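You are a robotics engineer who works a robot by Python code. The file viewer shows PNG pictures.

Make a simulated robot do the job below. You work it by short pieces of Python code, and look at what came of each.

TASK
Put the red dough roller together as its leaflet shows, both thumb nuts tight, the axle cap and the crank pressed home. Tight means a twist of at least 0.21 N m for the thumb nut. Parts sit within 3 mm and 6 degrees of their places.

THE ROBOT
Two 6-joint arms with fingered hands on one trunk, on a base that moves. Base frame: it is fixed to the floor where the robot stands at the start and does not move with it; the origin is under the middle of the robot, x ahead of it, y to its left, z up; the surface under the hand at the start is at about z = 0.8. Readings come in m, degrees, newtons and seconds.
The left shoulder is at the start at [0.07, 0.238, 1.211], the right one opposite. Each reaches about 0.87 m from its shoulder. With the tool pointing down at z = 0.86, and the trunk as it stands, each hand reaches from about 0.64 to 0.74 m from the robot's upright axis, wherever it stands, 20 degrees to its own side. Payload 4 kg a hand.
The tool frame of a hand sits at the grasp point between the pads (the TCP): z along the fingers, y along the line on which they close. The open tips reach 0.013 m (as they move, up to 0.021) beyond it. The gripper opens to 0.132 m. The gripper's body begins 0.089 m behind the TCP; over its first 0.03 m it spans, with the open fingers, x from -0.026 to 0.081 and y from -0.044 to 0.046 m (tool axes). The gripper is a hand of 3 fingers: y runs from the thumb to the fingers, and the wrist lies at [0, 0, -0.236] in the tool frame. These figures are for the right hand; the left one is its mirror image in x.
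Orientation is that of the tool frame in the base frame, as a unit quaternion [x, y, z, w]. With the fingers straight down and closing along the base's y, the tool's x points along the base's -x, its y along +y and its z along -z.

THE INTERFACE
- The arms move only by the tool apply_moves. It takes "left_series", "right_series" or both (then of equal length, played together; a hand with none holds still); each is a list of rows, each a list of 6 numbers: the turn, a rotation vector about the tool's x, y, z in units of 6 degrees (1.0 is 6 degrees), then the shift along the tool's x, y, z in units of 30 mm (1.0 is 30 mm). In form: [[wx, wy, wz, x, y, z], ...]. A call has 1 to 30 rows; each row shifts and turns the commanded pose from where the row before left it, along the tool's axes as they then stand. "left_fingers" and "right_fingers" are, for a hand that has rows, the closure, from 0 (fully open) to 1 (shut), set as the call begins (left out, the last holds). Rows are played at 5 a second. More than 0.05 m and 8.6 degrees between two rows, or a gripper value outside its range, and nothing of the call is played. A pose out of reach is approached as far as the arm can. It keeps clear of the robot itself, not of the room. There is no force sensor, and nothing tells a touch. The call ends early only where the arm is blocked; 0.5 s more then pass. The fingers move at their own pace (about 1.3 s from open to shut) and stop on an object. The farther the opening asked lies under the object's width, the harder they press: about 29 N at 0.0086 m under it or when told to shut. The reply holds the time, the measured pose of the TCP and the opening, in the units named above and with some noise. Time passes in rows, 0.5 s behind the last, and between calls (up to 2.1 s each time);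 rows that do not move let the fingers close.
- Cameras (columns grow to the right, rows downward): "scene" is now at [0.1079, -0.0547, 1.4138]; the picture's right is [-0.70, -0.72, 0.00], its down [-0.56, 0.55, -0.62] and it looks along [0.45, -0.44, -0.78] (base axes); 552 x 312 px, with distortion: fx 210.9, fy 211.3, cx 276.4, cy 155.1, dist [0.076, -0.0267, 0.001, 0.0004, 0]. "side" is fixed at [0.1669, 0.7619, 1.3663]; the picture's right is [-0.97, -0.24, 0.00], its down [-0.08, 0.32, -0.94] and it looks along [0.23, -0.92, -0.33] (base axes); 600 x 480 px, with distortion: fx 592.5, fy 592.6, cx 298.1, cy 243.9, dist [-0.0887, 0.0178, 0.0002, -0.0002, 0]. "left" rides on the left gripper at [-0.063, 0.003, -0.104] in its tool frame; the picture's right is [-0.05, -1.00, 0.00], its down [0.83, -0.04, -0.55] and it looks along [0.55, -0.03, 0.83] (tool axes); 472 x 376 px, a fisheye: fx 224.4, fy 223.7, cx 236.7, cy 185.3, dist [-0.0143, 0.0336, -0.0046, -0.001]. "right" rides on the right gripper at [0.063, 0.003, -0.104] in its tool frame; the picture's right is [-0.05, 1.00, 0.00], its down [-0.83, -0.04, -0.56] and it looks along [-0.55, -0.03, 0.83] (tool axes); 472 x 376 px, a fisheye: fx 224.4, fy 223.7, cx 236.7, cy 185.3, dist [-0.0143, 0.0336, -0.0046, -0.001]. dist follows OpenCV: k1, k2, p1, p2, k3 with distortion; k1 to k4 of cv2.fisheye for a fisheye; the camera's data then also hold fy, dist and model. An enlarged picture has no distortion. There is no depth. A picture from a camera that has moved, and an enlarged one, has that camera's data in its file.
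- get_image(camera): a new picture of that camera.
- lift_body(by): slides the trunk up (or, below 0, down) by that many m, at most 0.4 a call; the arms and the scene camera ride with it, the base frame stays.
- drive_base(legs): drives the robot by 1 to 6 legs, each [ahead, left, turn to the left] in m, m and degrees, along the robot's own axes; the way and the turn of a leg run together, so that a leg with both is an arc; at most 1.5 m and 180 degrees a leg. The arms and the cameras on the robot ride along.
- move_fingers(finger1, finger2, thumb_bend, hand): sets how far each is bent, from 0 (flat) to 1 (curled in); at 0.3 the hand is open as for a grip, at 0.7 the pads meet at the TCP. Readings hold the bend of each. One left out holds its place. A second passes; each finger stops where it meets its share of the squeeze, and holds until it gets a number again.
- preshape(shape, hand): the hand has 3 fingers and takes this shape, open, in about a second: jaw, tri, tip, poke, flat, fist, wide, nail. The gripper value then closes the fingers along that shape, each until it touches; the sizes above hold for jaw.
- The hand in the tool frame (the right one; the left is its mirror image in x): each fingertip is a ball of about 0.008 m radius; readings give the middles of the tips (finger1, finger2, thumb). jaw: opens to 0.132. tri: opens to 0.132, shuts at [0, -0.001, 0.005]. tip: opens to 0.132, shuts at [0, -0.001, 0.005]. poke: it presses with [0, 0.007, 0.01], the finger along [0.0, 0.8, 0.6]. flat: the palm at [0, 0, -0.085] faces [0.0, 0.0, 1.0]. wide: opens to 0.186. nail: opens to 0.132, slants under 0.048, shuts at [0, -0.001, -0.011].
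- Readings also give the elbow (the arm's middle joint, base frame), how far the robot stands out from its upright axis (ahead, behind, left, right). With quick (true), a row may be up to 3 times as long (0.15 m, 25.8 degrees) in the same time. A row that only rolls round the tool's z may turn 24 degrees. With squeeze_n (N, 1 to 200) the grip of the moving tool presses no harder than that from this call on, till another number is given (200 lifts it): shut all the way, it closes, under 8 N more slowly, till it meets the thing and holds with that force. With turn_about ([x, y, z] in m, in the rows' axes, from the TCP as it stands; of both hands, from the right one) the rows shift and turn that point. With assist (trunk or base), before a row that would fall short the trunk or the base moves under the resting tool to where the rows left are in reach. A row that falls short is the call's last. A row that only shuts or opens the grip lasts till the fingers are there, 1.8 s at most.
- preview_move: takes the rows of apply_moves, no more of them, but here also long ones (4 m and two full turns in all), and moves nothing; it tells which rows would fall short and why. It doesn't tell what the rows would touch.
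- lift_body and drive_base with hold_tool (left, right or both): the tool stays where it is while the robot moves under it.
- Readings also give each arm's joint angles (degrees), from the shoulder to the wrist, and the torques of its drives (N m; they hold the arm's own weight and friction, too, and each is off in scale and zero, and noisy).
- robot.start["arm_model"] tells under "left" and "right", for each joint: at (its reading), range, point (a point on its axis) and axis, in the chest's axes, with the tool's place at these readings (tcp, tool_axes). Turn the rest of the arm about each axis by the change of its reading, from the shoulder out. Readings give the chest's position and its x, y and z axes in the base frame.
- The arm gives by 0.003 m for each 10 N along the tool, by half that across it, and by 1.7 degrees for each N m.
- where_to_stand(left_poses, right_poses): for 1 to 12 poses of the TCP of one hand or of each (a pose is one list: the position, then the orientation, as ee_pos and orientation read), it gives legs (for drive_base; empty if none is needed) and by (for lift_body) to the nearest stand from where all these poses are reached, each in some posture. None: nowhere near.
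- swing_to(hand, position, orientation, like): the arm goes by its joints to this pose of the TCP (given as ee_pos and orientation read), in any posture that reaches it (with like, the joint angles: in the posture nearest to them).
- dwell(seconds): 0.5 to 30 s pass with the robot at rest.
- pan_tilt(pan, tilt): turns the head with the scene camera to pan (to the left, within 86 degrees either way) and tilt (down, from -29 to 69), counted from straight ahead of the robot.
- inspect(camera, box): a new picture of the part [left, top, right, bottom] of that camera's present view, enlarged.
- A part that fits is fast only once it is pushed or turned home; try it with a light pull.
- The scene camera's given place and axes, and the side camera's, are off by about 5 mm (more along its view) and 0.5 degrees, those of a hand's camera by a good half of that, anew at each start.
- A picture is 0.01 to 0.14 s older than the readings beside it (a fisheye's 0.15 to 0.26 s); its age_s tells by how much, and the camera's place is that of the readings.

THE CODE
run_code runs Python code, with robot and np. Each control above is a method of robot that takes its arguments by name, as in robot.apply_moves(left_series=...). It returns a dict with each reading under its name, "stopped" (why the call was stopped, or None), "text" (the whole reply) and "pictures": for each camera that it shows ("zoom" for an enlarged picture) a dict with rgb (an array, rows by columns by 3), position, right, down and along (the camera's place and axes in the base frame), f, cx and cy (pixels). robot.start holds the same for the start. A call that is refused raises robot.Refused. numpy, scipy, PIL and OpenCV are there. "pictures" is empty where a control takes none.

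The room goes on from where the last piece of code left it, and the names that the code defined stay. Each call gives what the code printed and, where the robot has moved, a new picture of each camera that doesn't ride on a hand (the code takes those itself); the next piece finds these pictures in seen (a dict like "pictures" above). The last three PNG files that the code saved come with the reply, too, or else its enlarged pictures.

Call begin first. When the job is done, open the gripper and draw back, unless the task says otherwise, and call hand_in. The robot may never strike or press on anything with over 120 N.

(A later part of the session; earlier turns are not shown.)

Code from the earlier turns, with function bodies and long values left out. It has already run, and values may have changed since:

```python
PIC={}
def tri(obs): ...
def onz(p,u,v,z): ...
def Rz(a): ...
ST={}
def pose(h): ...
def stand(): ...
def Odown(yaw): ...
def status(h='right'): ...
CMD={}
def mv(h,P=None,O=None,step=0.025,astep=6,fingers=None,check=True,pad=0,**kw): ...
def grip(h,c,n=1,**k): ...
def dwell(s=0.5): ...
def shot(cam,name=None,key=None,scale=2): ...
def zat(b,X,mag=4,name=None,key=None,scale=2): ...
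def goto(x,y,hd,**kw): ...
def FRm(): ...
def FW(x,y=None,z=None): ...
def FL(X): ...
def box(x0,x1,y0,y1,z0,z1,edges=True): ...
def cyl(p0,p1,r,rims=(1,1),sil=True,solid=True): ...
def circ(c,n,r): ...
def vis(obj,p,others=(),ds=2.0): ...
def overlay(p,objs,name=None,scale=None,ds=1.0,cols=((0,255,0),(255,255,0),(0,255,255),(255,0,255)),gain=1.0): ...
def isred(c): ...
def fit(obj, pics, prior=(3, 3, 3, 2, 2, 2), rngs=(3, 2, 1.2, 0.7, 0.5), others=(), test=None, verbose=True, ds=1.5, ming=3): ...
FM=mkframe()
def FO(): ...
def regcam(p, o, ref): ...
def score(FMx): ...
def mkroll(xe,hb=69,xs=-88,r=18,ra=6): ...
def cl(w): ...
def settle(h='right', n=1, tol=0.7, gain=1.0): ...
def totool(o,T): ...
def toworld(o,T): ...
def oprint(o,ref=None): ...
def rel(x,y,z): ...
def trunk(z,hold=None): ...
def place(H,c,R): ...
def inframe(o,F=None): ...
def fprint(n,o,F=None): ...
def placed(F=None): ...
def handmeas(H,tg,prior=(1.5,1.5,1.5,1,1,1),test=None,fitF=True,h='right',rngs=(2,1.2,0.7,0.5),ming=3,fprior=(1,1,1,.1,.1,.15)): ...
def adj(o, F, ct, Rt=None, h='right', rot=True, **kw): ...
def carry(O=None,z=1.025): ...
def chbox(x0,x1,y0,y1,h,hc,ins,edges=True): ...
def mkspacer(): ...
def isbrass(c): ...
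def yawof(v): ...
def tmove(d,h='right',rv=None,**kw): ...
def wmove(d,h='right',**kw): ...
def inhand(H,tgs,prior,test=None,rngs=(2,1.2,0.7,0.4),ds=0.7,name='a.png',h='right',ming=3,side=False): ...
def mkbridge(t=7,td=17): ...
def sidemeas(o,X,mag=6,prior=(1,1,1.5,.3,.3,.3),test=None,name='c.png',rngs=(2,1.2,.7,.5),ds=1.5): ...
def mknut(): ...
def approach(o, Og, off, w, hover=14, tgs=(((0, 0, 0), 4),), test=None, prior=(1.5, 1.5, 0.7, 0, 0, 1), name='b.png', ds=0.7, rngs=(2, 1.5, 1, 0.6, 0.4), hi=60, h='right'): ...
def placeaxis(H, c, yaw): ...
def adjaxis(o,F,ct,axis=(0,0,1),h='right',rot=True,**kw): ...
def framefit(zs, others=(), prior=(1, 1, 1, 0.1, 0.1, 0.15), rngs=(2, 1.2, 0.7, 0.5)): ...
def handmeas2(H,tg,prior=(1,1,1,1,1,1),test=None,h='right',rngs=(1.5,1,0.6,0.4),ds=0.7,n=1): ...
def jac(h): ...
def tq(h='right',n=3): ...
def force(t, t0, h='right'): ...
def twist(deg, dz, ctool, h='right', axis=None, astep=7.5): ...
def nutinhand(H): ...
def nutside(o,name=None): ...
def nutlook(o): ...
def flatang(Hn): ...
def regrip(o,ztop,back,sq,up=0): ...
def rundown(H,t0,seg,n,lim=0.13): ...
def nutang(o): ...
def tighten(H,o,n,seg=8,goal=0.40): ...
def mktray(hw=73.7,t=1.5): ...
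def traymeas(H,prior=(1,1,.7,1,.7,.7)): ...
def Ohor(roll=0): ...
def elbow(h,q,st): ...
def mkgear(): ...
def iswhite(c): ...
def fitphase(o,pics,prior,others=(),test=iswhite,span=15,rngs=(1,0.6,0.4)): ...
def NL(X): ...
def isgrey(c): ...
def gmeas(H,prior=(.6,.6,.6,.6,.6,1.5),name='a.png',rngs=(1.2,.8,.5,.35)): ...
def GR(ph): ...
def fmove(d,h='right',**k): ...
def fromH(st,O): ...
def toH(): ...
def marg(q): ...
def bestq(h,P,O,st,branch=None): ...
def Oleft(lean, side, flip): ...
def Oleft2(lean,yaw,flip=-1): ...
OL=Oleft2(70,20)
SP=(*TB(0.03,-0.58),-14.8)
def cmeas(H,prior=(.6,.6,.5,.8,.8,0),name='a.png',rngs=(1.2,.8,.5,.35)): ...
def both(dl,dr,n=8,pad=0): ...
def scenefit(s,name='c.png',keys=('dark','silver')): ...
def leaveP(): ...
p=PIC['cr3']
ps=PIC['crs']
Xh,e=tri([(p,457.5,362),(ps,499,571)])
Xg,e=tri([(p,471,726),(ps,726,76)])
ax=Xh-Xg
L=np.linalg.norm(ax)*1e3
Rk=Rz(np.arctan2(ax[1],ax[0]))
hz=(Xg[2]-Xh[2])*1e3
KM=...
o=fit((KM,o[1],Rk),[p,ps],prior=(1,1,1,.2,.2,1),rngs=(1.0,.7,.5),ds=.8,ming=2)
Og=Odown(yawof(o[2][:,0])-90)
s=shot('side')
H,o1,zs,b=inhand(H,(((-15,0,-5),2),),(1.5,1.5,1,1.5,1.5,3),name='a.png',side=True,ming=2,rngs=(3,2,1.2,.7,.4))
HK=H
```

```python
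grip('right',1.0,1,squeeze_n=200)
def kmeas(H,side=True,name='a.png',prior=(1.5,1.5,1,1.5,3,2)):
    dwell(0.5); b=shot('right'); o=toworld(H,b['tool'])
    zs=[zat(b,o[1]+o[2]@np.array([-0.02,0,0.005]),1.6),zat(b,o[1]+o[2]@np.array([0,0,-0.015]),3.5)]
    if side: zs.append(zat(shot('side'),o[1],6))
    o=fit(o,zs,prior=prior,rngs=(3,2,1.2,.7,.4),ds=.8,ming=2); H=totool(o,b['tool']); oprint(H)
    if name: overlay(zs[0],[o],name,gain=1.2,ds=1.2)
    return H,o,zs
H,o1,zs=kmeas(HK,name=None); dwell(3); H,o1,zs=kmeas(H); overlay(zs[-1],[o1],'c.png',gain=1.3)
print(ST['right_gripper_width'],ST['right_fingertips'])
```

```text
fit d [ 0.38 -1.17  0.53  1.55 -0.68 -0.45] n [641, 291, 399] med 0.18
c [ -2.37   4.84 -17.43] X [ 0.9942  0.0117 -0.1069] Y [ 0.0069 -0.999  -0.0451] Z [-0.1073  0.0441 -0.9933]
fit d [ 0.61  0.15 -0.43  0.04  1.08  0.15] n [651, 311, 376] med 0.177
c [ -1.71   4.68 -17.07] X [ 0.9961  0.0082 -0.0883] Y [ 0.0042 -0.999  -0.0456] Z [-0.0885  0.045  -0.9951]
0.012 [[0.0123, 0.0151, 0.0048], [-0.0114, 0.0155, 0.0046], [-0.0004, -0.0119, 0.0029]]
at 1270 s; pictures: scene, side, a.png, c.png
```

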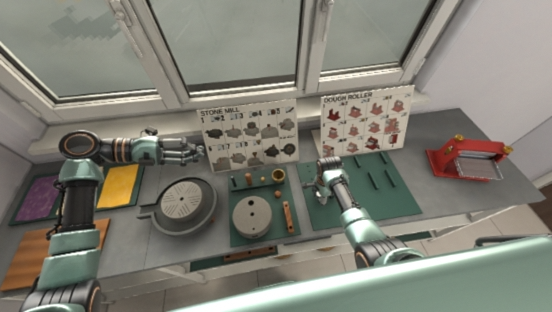

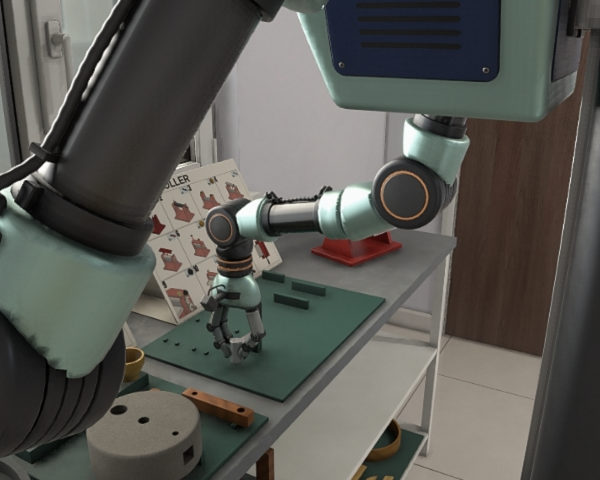

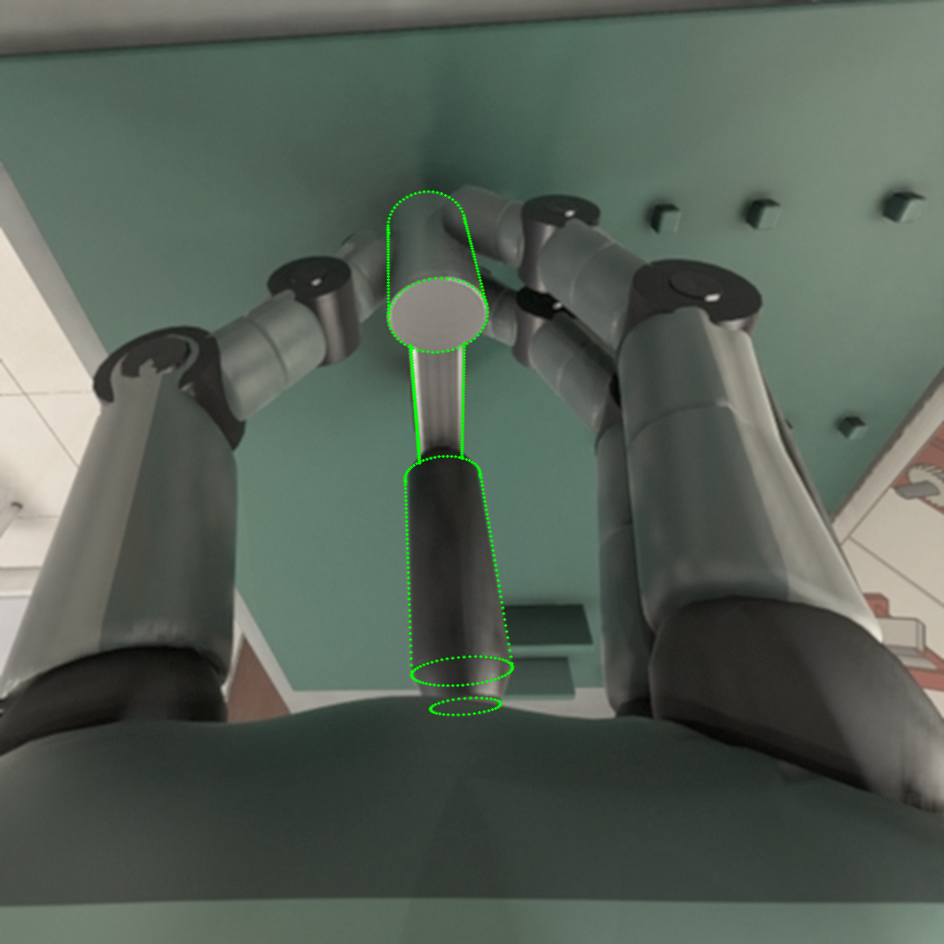

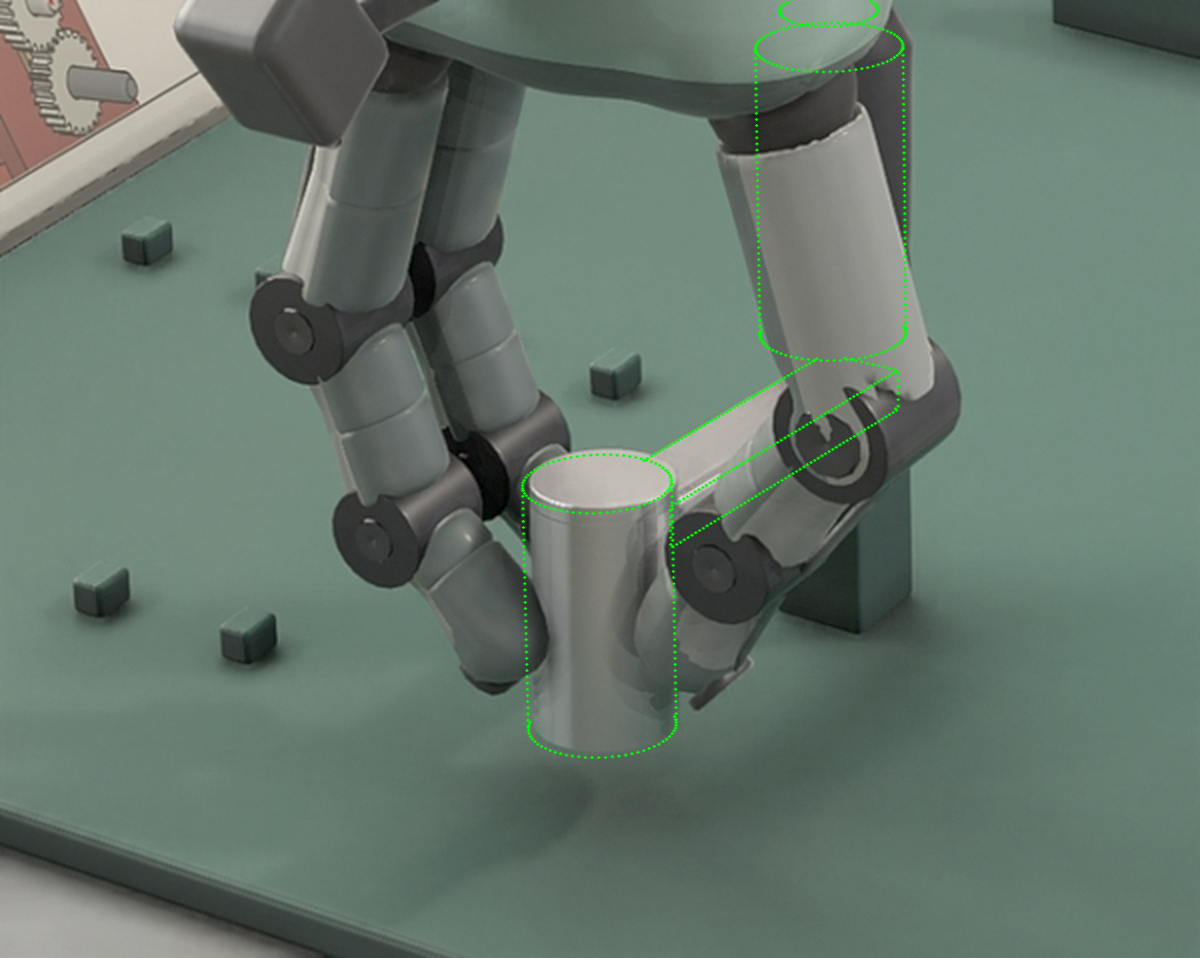

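```python
wmove([0,0,25],step=0.006)
H,o1,zs=kmeas(H,name=None)
assert abs(H[2][0,2])<0.16, 'sagging'
HK=H
mv('right',[CMD['right'][0][0],CMD['right'][0][1],1.0],None,step=0.012)
mv('right',rel(0.46,-0.26,1.035),Odown(-31.6),step=0.012,astep=4)
H,o1,zs=kmeas(H,side=False); print(ST['right_joint angles'])
st=(*SP,1.485)
print(stand())
```

```text
fit d [-0.5  -0.04 -0.58 -0.23 -0.1  -0.22] n [642, 317, 502] med 0.156
c [ -2.16   4.69 -16.45] X [ 0.9959  0.012  -0.0898] Y [ 0.0083 -0.9991 -0.0419] Z [-0.0902  0.041  -0.9951]
fit d [-0.24  0.53 -0.27 -0.77 -0.34 -0.15] n [633, 314] med 0.155
c [ -2.37   4.15 -16.18] X [ 0.9953  0.0148 -0.0956] Y [ 0.0121 -0.9995 -0.0288] Z [-0.096   0.0276 -0.995 ]
[10.5, 4.3, 0.0, 102.7, 4.4, -112.9, 17.9]
(0.1153, 0.238, -14.3, 1.4848)
at 1277 s; pictures: scene, side, a.png
```

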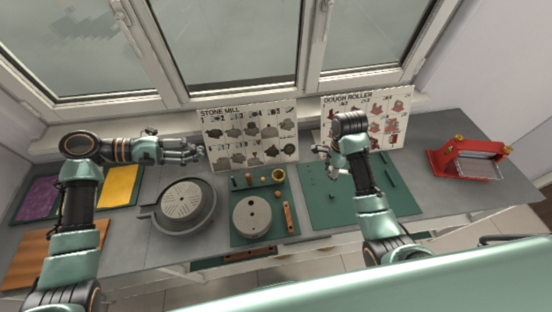

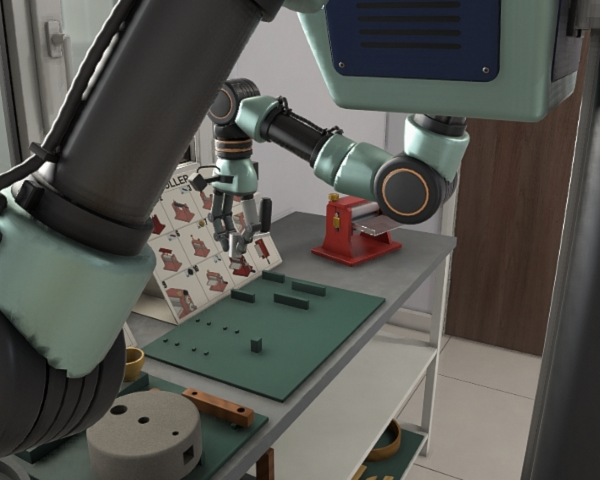

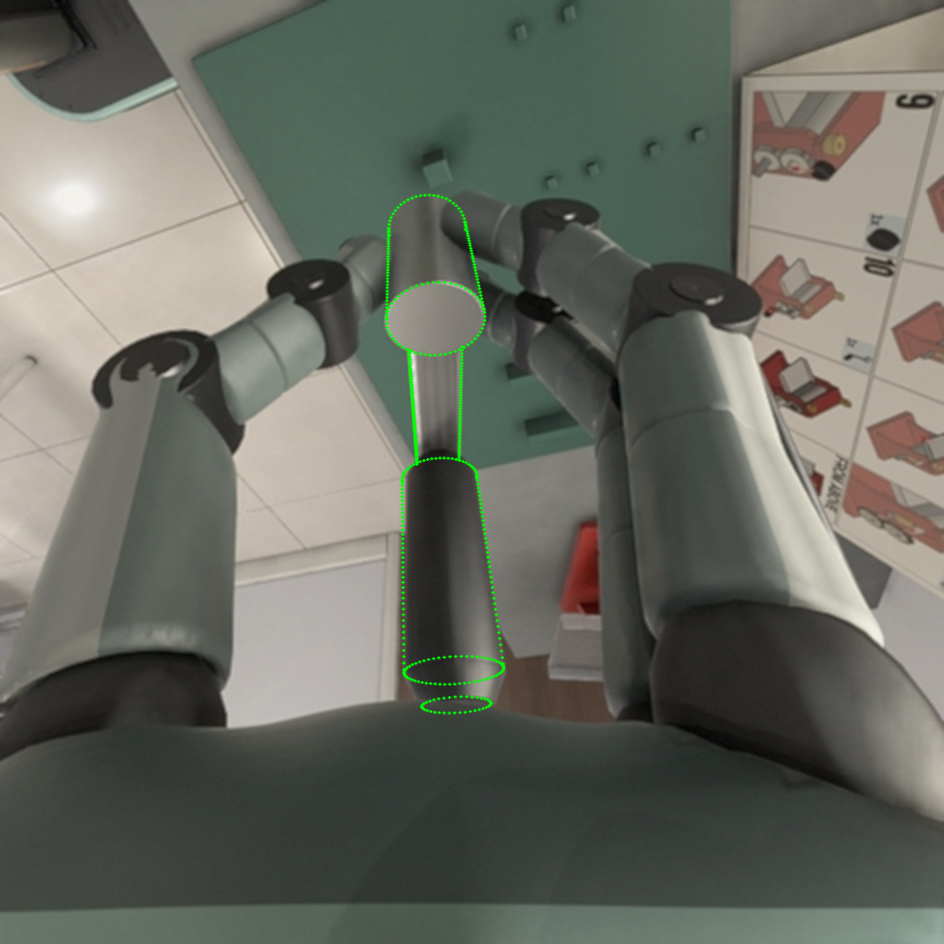

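```python
HK=H
goto(*SP); print(FL(CMD['right'][0]))
mv('right',FW(210,0,268),Ohor(),step=0.012,astep=5)
trunk(1.36,hold='right')
mv('right',FW(210,0,160),Ohor(),step=0.012)
trunk(1.26,hold='right'); status()
H,o1,zs=kmeas(HK,side=False)
s=shot('scene'); zat(s,FW(170,0,130),3.5,'c.png')
print(FL(CMD['left'][0]))
```

```text
stand (-0.1223, -0.5595, -15.4, 1.4861)
[192.8361 -33.6084 235.    ]
right P [ 0.2779 -0.9651  0.9588] x [ 0.0007 -0.0012  1.    ] y [ 0.8539 -0.5205 -0.0012] z [0.5205 0.8539 0.0007] 
  q [4.7, 39.5, 0.0, 75.5, 130.5, -83.0, -6.6] w 0.0121 stand (-0.1223, -0.5595, -15.4, 1.2618)
fit d [ 0.28  0.95  0.39 -1.82  0.52  0.68] n [560, 280] med 0.143
c [ -2.12   3.21 -16.63] X [ 0.9962  0.0028 -0.0867] Y [ 0.0031 -1.      0.0039] Z [-0.0867 -0.0041 -0.9962]
[-203.0577 -107.6223  175.7   ]
at 1295 s; pictures: scene, side, a.png, c.png
```

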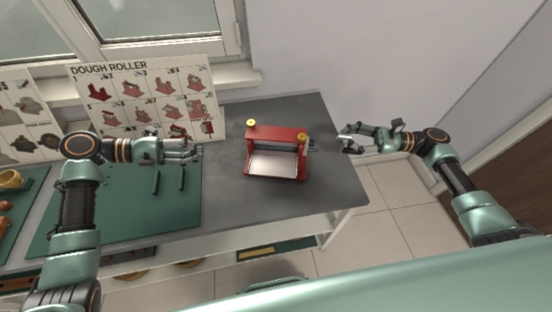

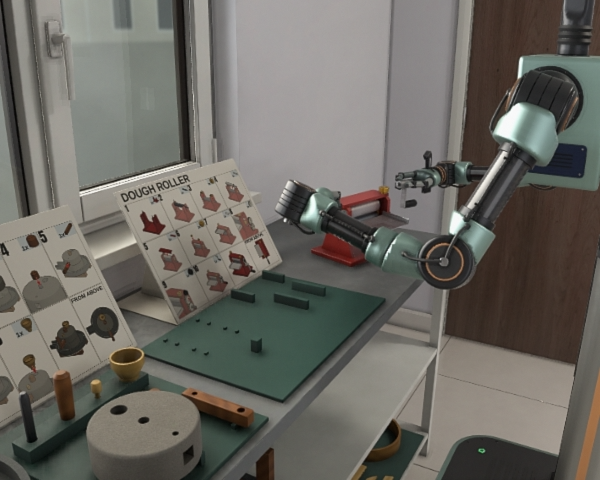

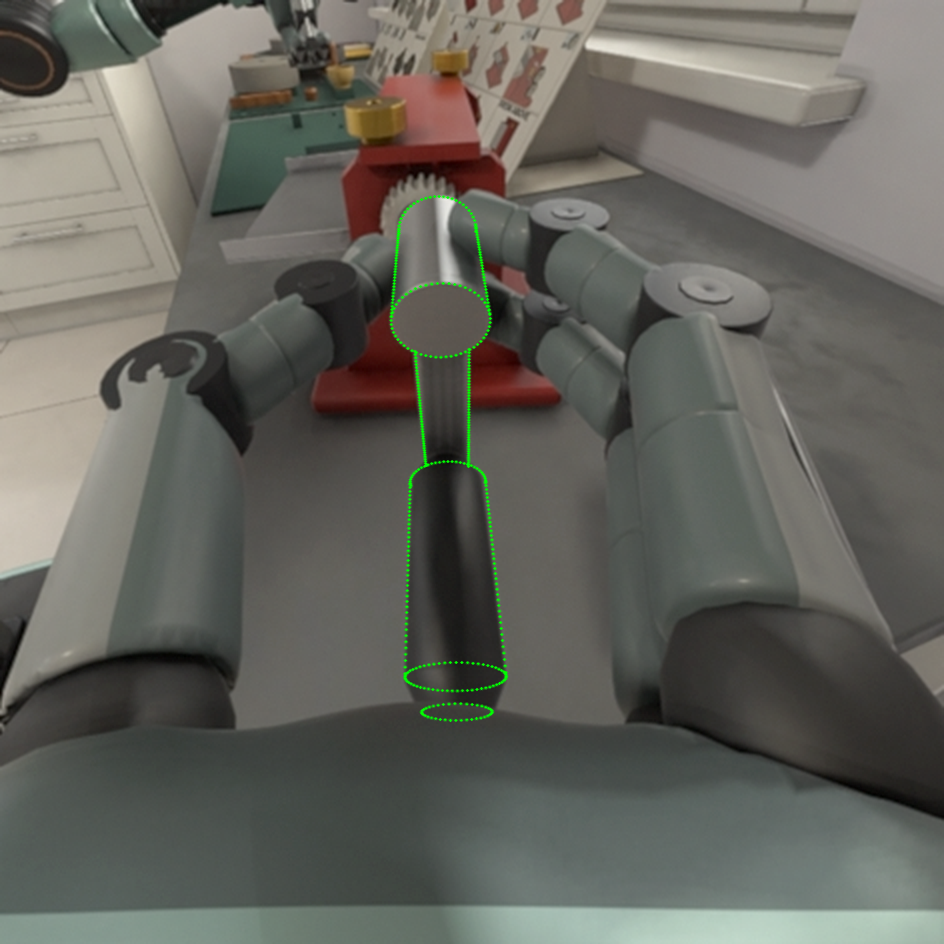

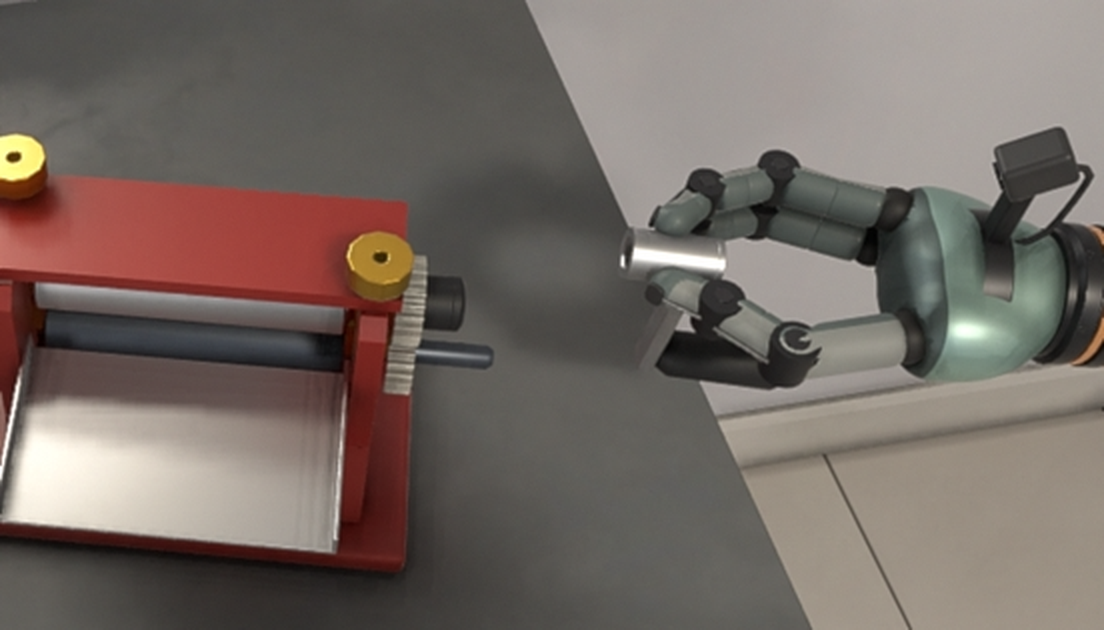

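```python
z=zat(s,toworld(H,pose('right'))[1]-FRm()[:,0]*0.039,10,'b.png')
mv('left',FW(-150,-10,130),OL,step=0.015); mv('left',FW(-112,7,99),OL,step=0.01)
P,O=place(H,FW(196,0,100),FRm()@GR(90)); mv('right',P,O,step=0.01,astep=3)
P,O=place(H,FW(192,0,86),FRm()@GR(90)); mv('right',P,O,step=0.005)
def kmeas2(H,prior=(1,1,.7,1.5,2,1),name='a.png',rngs=(2,1.2,.7,.4),scene=True):
    dwell(0.5); b=shot('right'); o=toworld(H,b['tool'])
    zs=[zat(b,o[1]+o[2]@np.array([-0.02,0,0.005]),1.6),zat(b,o[1]+o[2]@np.array([0,0,-0.015]),3.2)]
    zf=zat(b,FW(90,0,110),1.8)
    o=fit(o,zs,prior=prior,rngs=rngs,ds=.8,ming=2,others=[FO()]+placed(),verbose=False); F=framefit([zf,zs[1]],[o])
    H=totool(o,b['tool']); oprint(H); fprint('crank',o,F); c,R=inframe(o,F); print('mouth',(c-39*R[:,2]).round(2))
    if name: overlay(zs[1],[o,F]+placed(F),name,gain=1.3,ds=1.2)
    if scene:
        s=shot('scene'); z=zat(s,FW(135,0,80),5.5); z2=zat(s,FW(20,0,80),3.5)
        Fs=fit((FM,*FS0[1:]),[z,z2],prior=(3,3,3,.3,.3,.3),rngs=(4,2.5,1.5,1,.6),others=placed(FS0)+[o],test=isred,verbose=False)
        os_=(KM,Fs[1]+Fs[2]@c*1e-3,Fs[2]@R); overlay(z,[os_,Fs]+placed(Fs),'c.png',gain=1.3,ds=2)
    return H,o,F
s=shot('scene'); zz=[zat(s,FW(70,0,90),4),zat(s,FW(-40,0,90),4)]
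FS0=fit(FO(),zz,prior=(8,8,8,1,1,1),rngs=(10,7,5,3,2,1.2,.7,.5),others=placed(),test=isred)
H,o,F=kmeas2(H)
```

```text
fit d [ 4.58  5.13  9.37  1.33 -0.04 -0.69] n [295, 289] med 0.146
fit d [-0.18 -0.52  0.6   0.03 -0.18 -0.02] n [237, 48] med 0.108
c [ -2.21   3.49 -16.72] X [ 0.9956  0.0016 -0.0942] Y [ 0.0011 -1.     -0.0057] Z [-0.0942  0.0056 -0.9955]
crank in frame [191.31  -0.93  86.28] X [ 0.0112 -0.0026  0.9999] Z [ 0.9999  0.0119 -0.0112]
mouth [152.32  -1.4   86.72]
at 1303 s; pictures: scene, side, b.png, a.png, c.png
```

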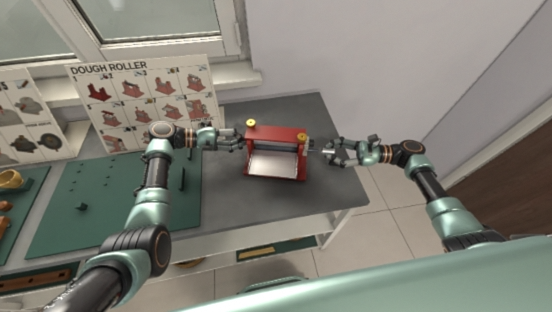

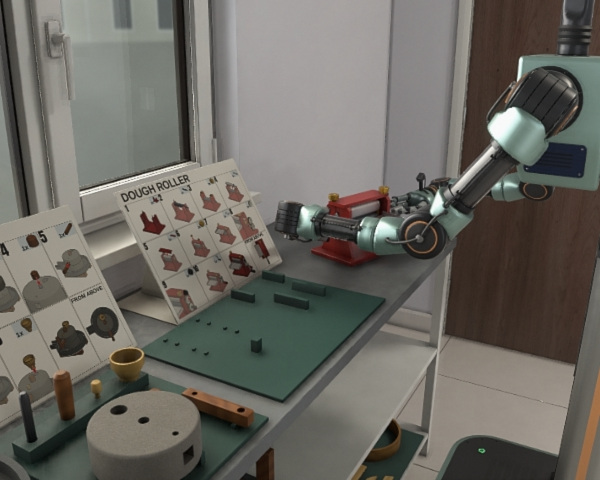

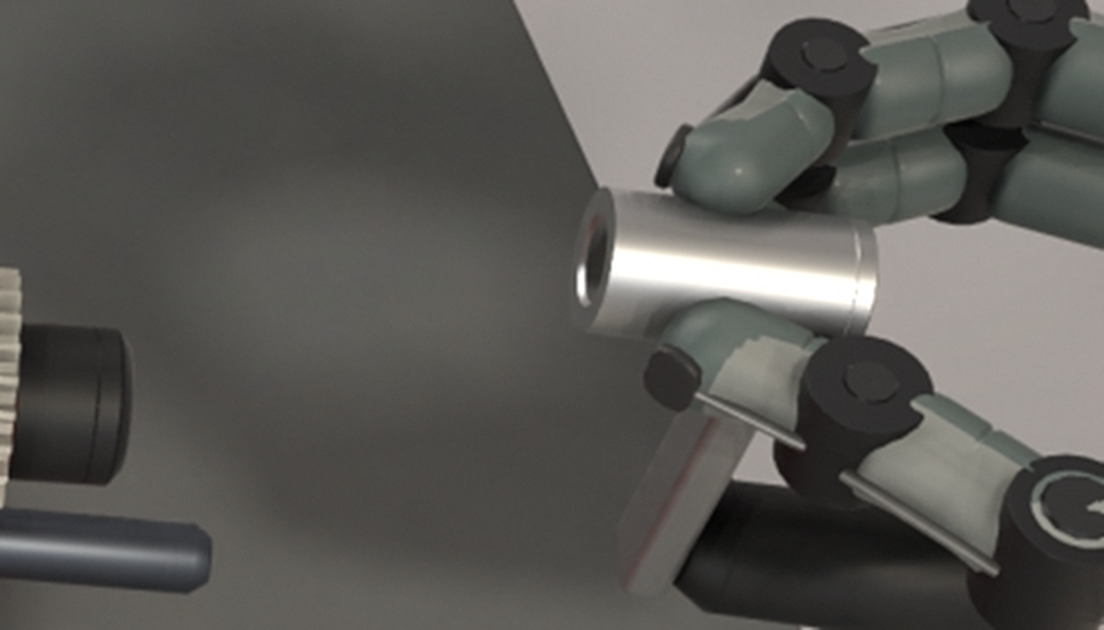

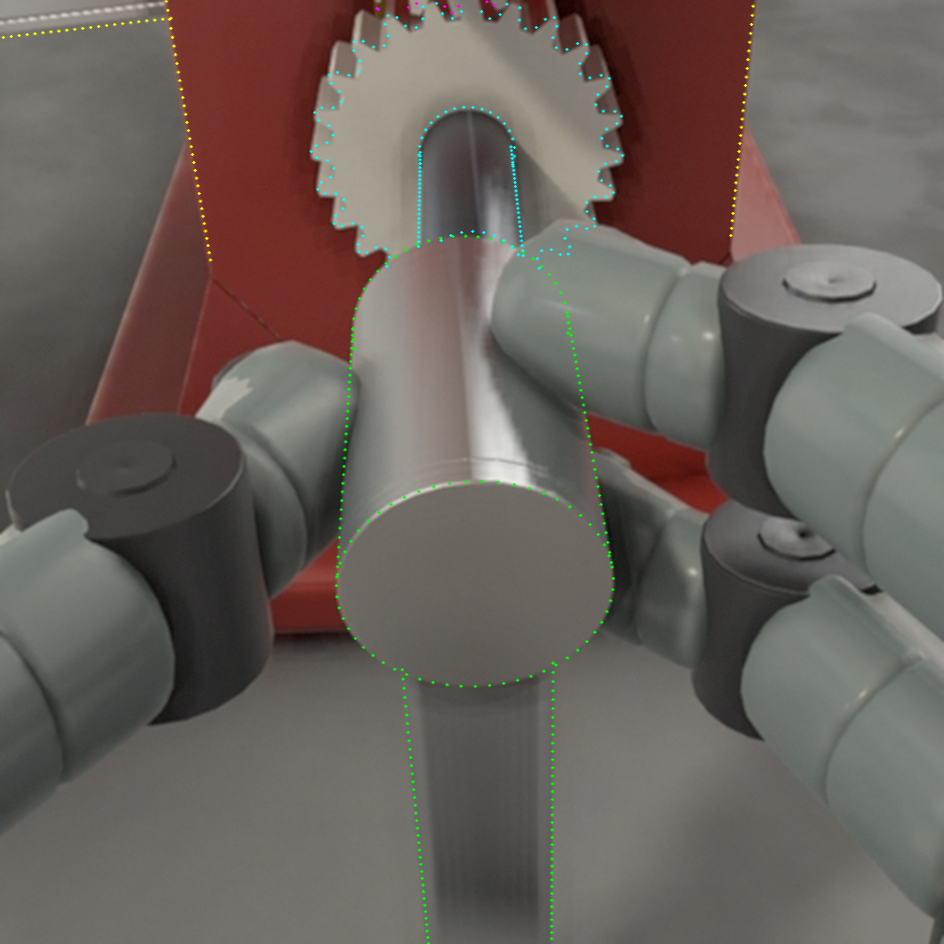

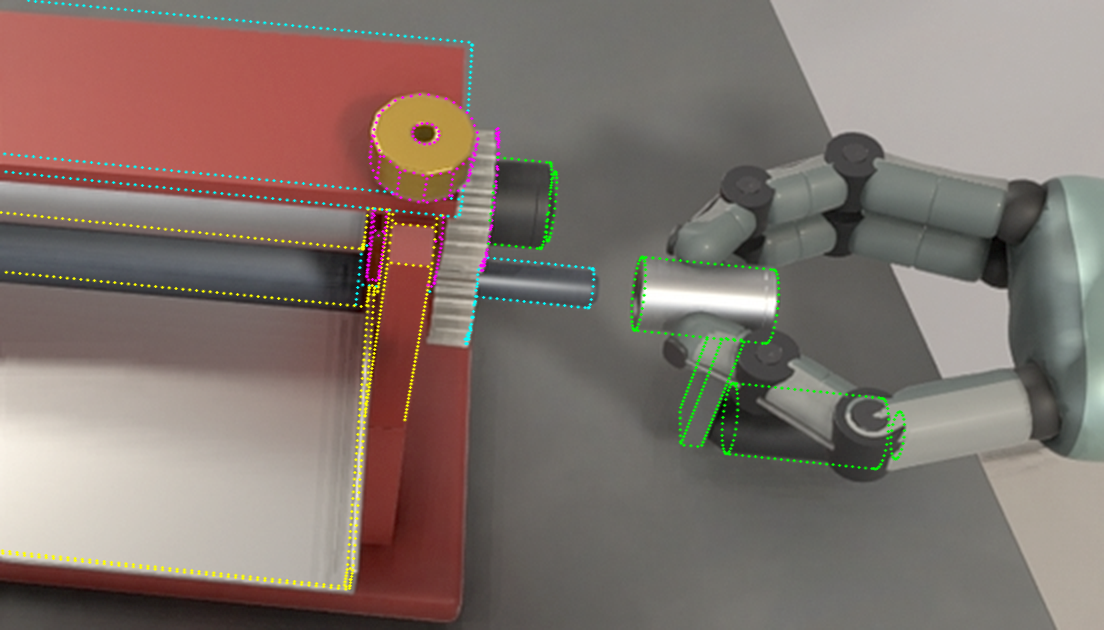

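```python
adj(o,F,(186,0.05,85.1),GR(90),step=0.003)
H,o,F=kmeas2(H,name=None,scene=False,prior=(.6,.6,.5,1,1,1))
c,R=inframe(o,F); m=c-39*R[:,2]
fmove([0,(0.05-m[1])*0.8,(85.1-m[2])*0.8]); t0=tq()
fmove([135-m[0],0,0],step=0.0015)
H,o,F=kmeas2(H,prior=(.6,.6,.5,1,1,1)); print(force(tq(),t0))
```

```text
fit d [ 0.42 -0.06 -0.6   0.   -0.11 -0.03] n [251, 47] med 0.082
c [ -2.25   3.44 -16.65] X [ 0.9953  0.0077 -0.0966] Y [ 0.0074 -1.     -0.0033] Z [-0.0966  0.0025 -0.9953]
crank in frame [185.76  -0.51  85.53] X [0.0044 0.0036 1.    ] Z [ 1.     -0.0017 -0.0044]
mouth [146.76  -0.45  85.71]
fit d [ 0.27 -0.47  0.24  0.06 -0.04 -0.03] n [209, 49] med 0.079
c [ -2.39   3.5  -16.63] X [ 0.9947  0.0021 -0.1032] Y [ 0.0014 -1.     -0.0072] Z [-0.1033  0.007  -0.9946]
crank in frame [173.12   0.6   84.16] X [ 0.0102 -0.0022  0.9999] Z [ 0.9999  0.0037 -0.0102]
mouth [134.12   0.46  84.56]
[ 0.6 -0.3  0.4]
at 1311 s; pictures: scene, side, a.png, c.png
```

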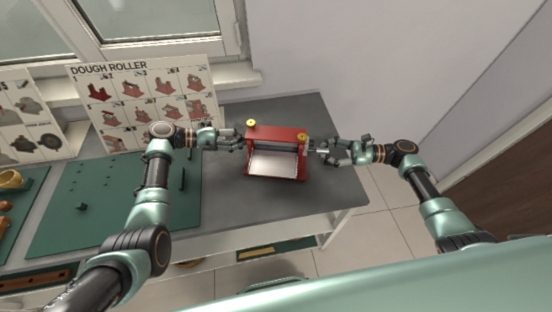

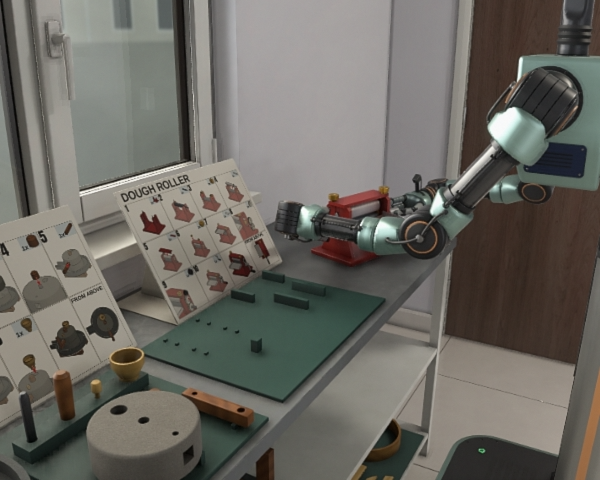

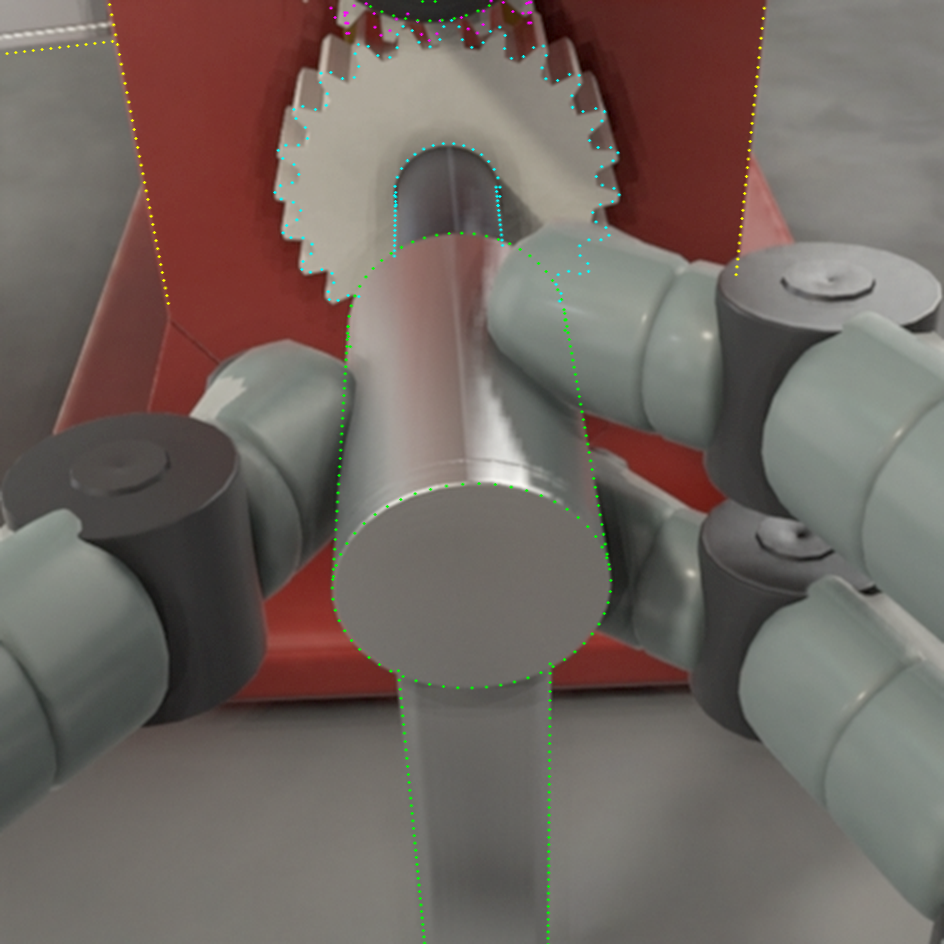

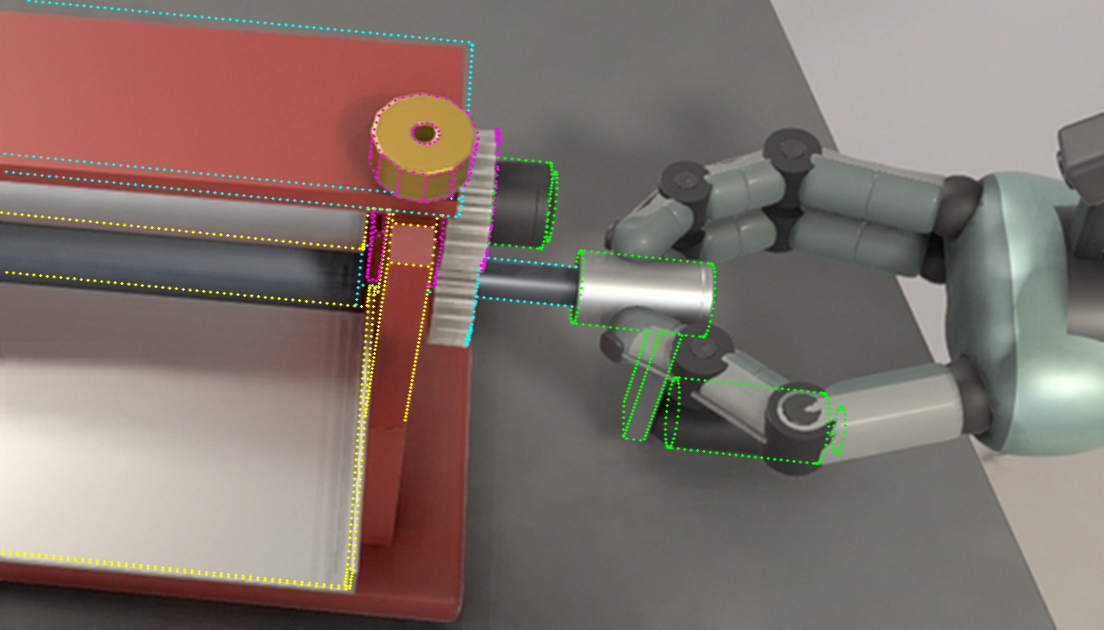

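```python
fmove([3,0,0],'left',step=0.002); tl0=tq('left'); fmove([2,0,0],'left',step=0.001); print('left',force(tq('left'),tl0,'left'))
for Xt in (121,107.5):
    c,R=inframe(o,F); m=c-39*R[:,2]; mid=c-20*R[:,2]
    fmove([Xt-m[0],(0.05-mid[1])*0.5,(84.9-mid[2])*0.5],step=0.002)
    H,o,F=kmeas2(H,prior=(.6,.6,.5,1,1,1)); print(force(tq(),t0))
    if abs(inframe(o,F)[0][0]-39-Xt)>2.5: print('resist'); break
```

```text
left [-2.1  0.1 -0.8]
fit d [ 1.04 -0.24  0.47  0.01 -0.12 -0.02] n [246, 51] med 0.086
c [ -2.65   3.67 -16.37] X [ 0.9945  0.0033 -0.1047] Y [ 0.0025 -1.     -0.0081] Z [-0.1047  0.0078 -0.9945]
crank in frame [160.07   0.71  84.75] X [ 0.0089 -0.      1.    ] Z [ 1.      0.0037 -0.0089]
mouth [121.08   0.56  85.1 ]
[ 2.5 -0.3 -2.2]
fit d [ 0.3  -0.31 -0.05  0.05 -0.01 -0.  ] n [234, 52] med 0.087
c [ -2.77   4.14 -16.37] X [ 0.9945  0.0055 -0.1043] Y [ 0.0035 -0.9998 -0.0193] Z [-0.1044  0.0189 -0.9944]
crank in frame [146.97   1.03  84.68] X [0.009  0.0011 1.    ] Z [ 0.9998  0.0166 -0.009 ]
mouth [107.97   0.38  85.03]
[ 3.8 -0.3 -2.4]
at 1323 s; pictures: scene, side, a.png, c.png
```

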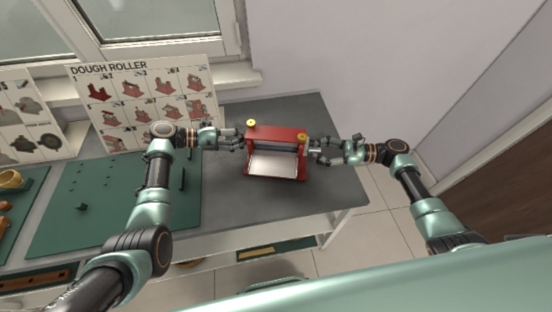

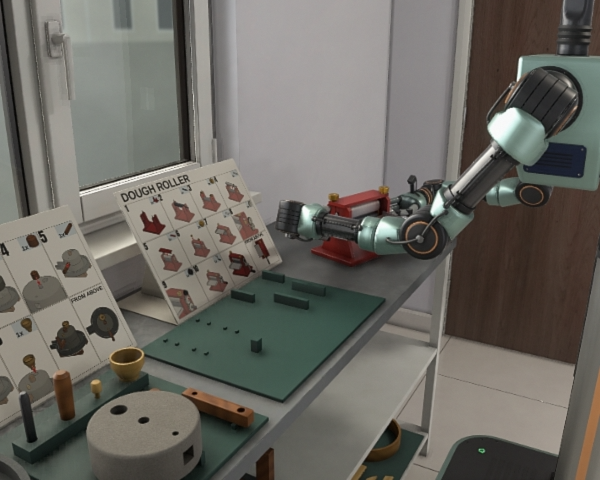

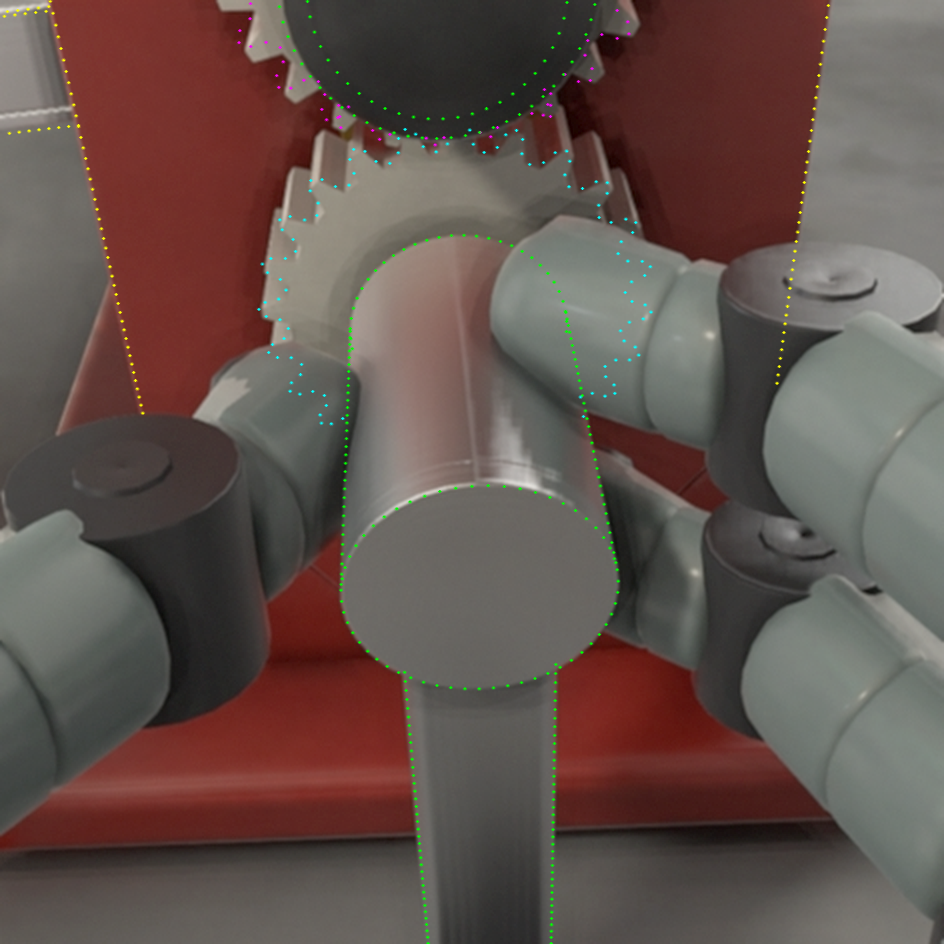

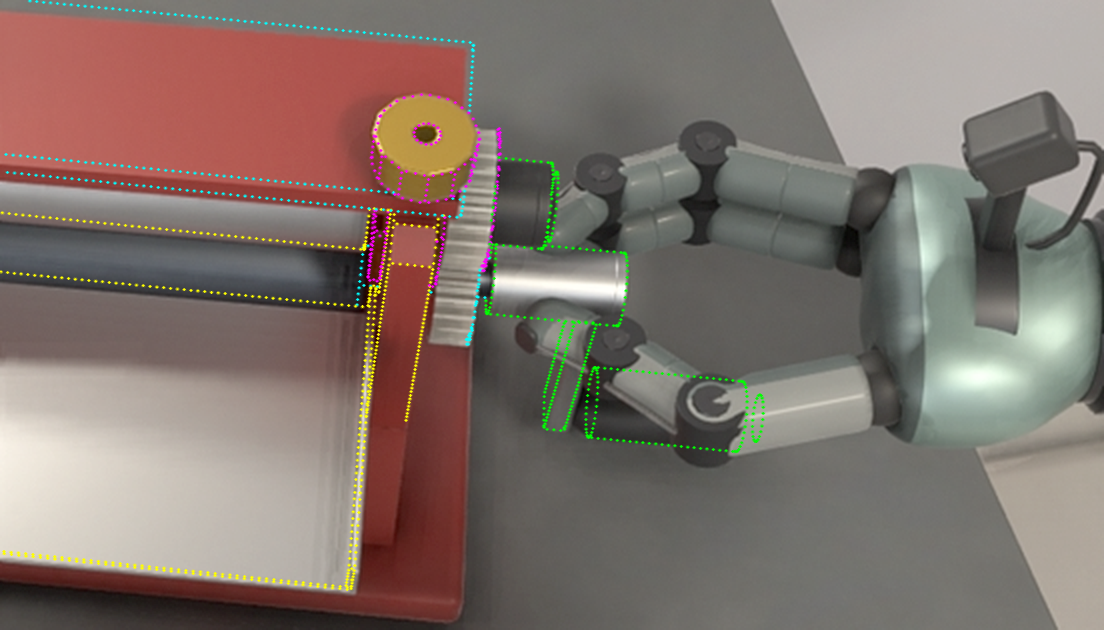

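```python
fmove([0,-0.6,-0.2]); t0=tq(); tl0=tq('left')
fmove([-4.5,0,0],step=0.001); print(force(tq(),t0),force(tq('left'),tl0,'left'))
s=shot('scene'); zat(s,FW(125,0,85),8,'b.png')
both([4,0,0],[-5.5,0,0],n=6); print(force(tq(),t0),force(tq('left'),tl0,'left'))
H,o,F=kmeas2(H,prior=(.6,.6,1,1,1,1),scene=False)
s=shot('scene'); zat(s,FW(125,0,85),8,'c.png')
```

```text
[ 2.9 -1.   0.3] [-0.6 -0.   0.1]
[11.3 -0.9  1.6] [-7.8  1.  -0.2]
fit d [ 0.42 -0.58 -0.49  0.04 -0.01 -0.01] n [229, 50] med 0.084
c [ -2.6    3.81 -17.45] X [ 0.9948  0.0003 -0.1021] Y [-0.0004 -1.     -0.0073] Z [-0.1021  0.0073 -0.9948]
crank in frame [142.36   0.55  84.72] X [ 0.0037 -0.0015  1.    ] Z [ 1.      0.0005 -0.0037]
mouth [103.36   0.53  84.86]
at 1335 s; pictures: scene, side, b.png, a.png, c.png
```

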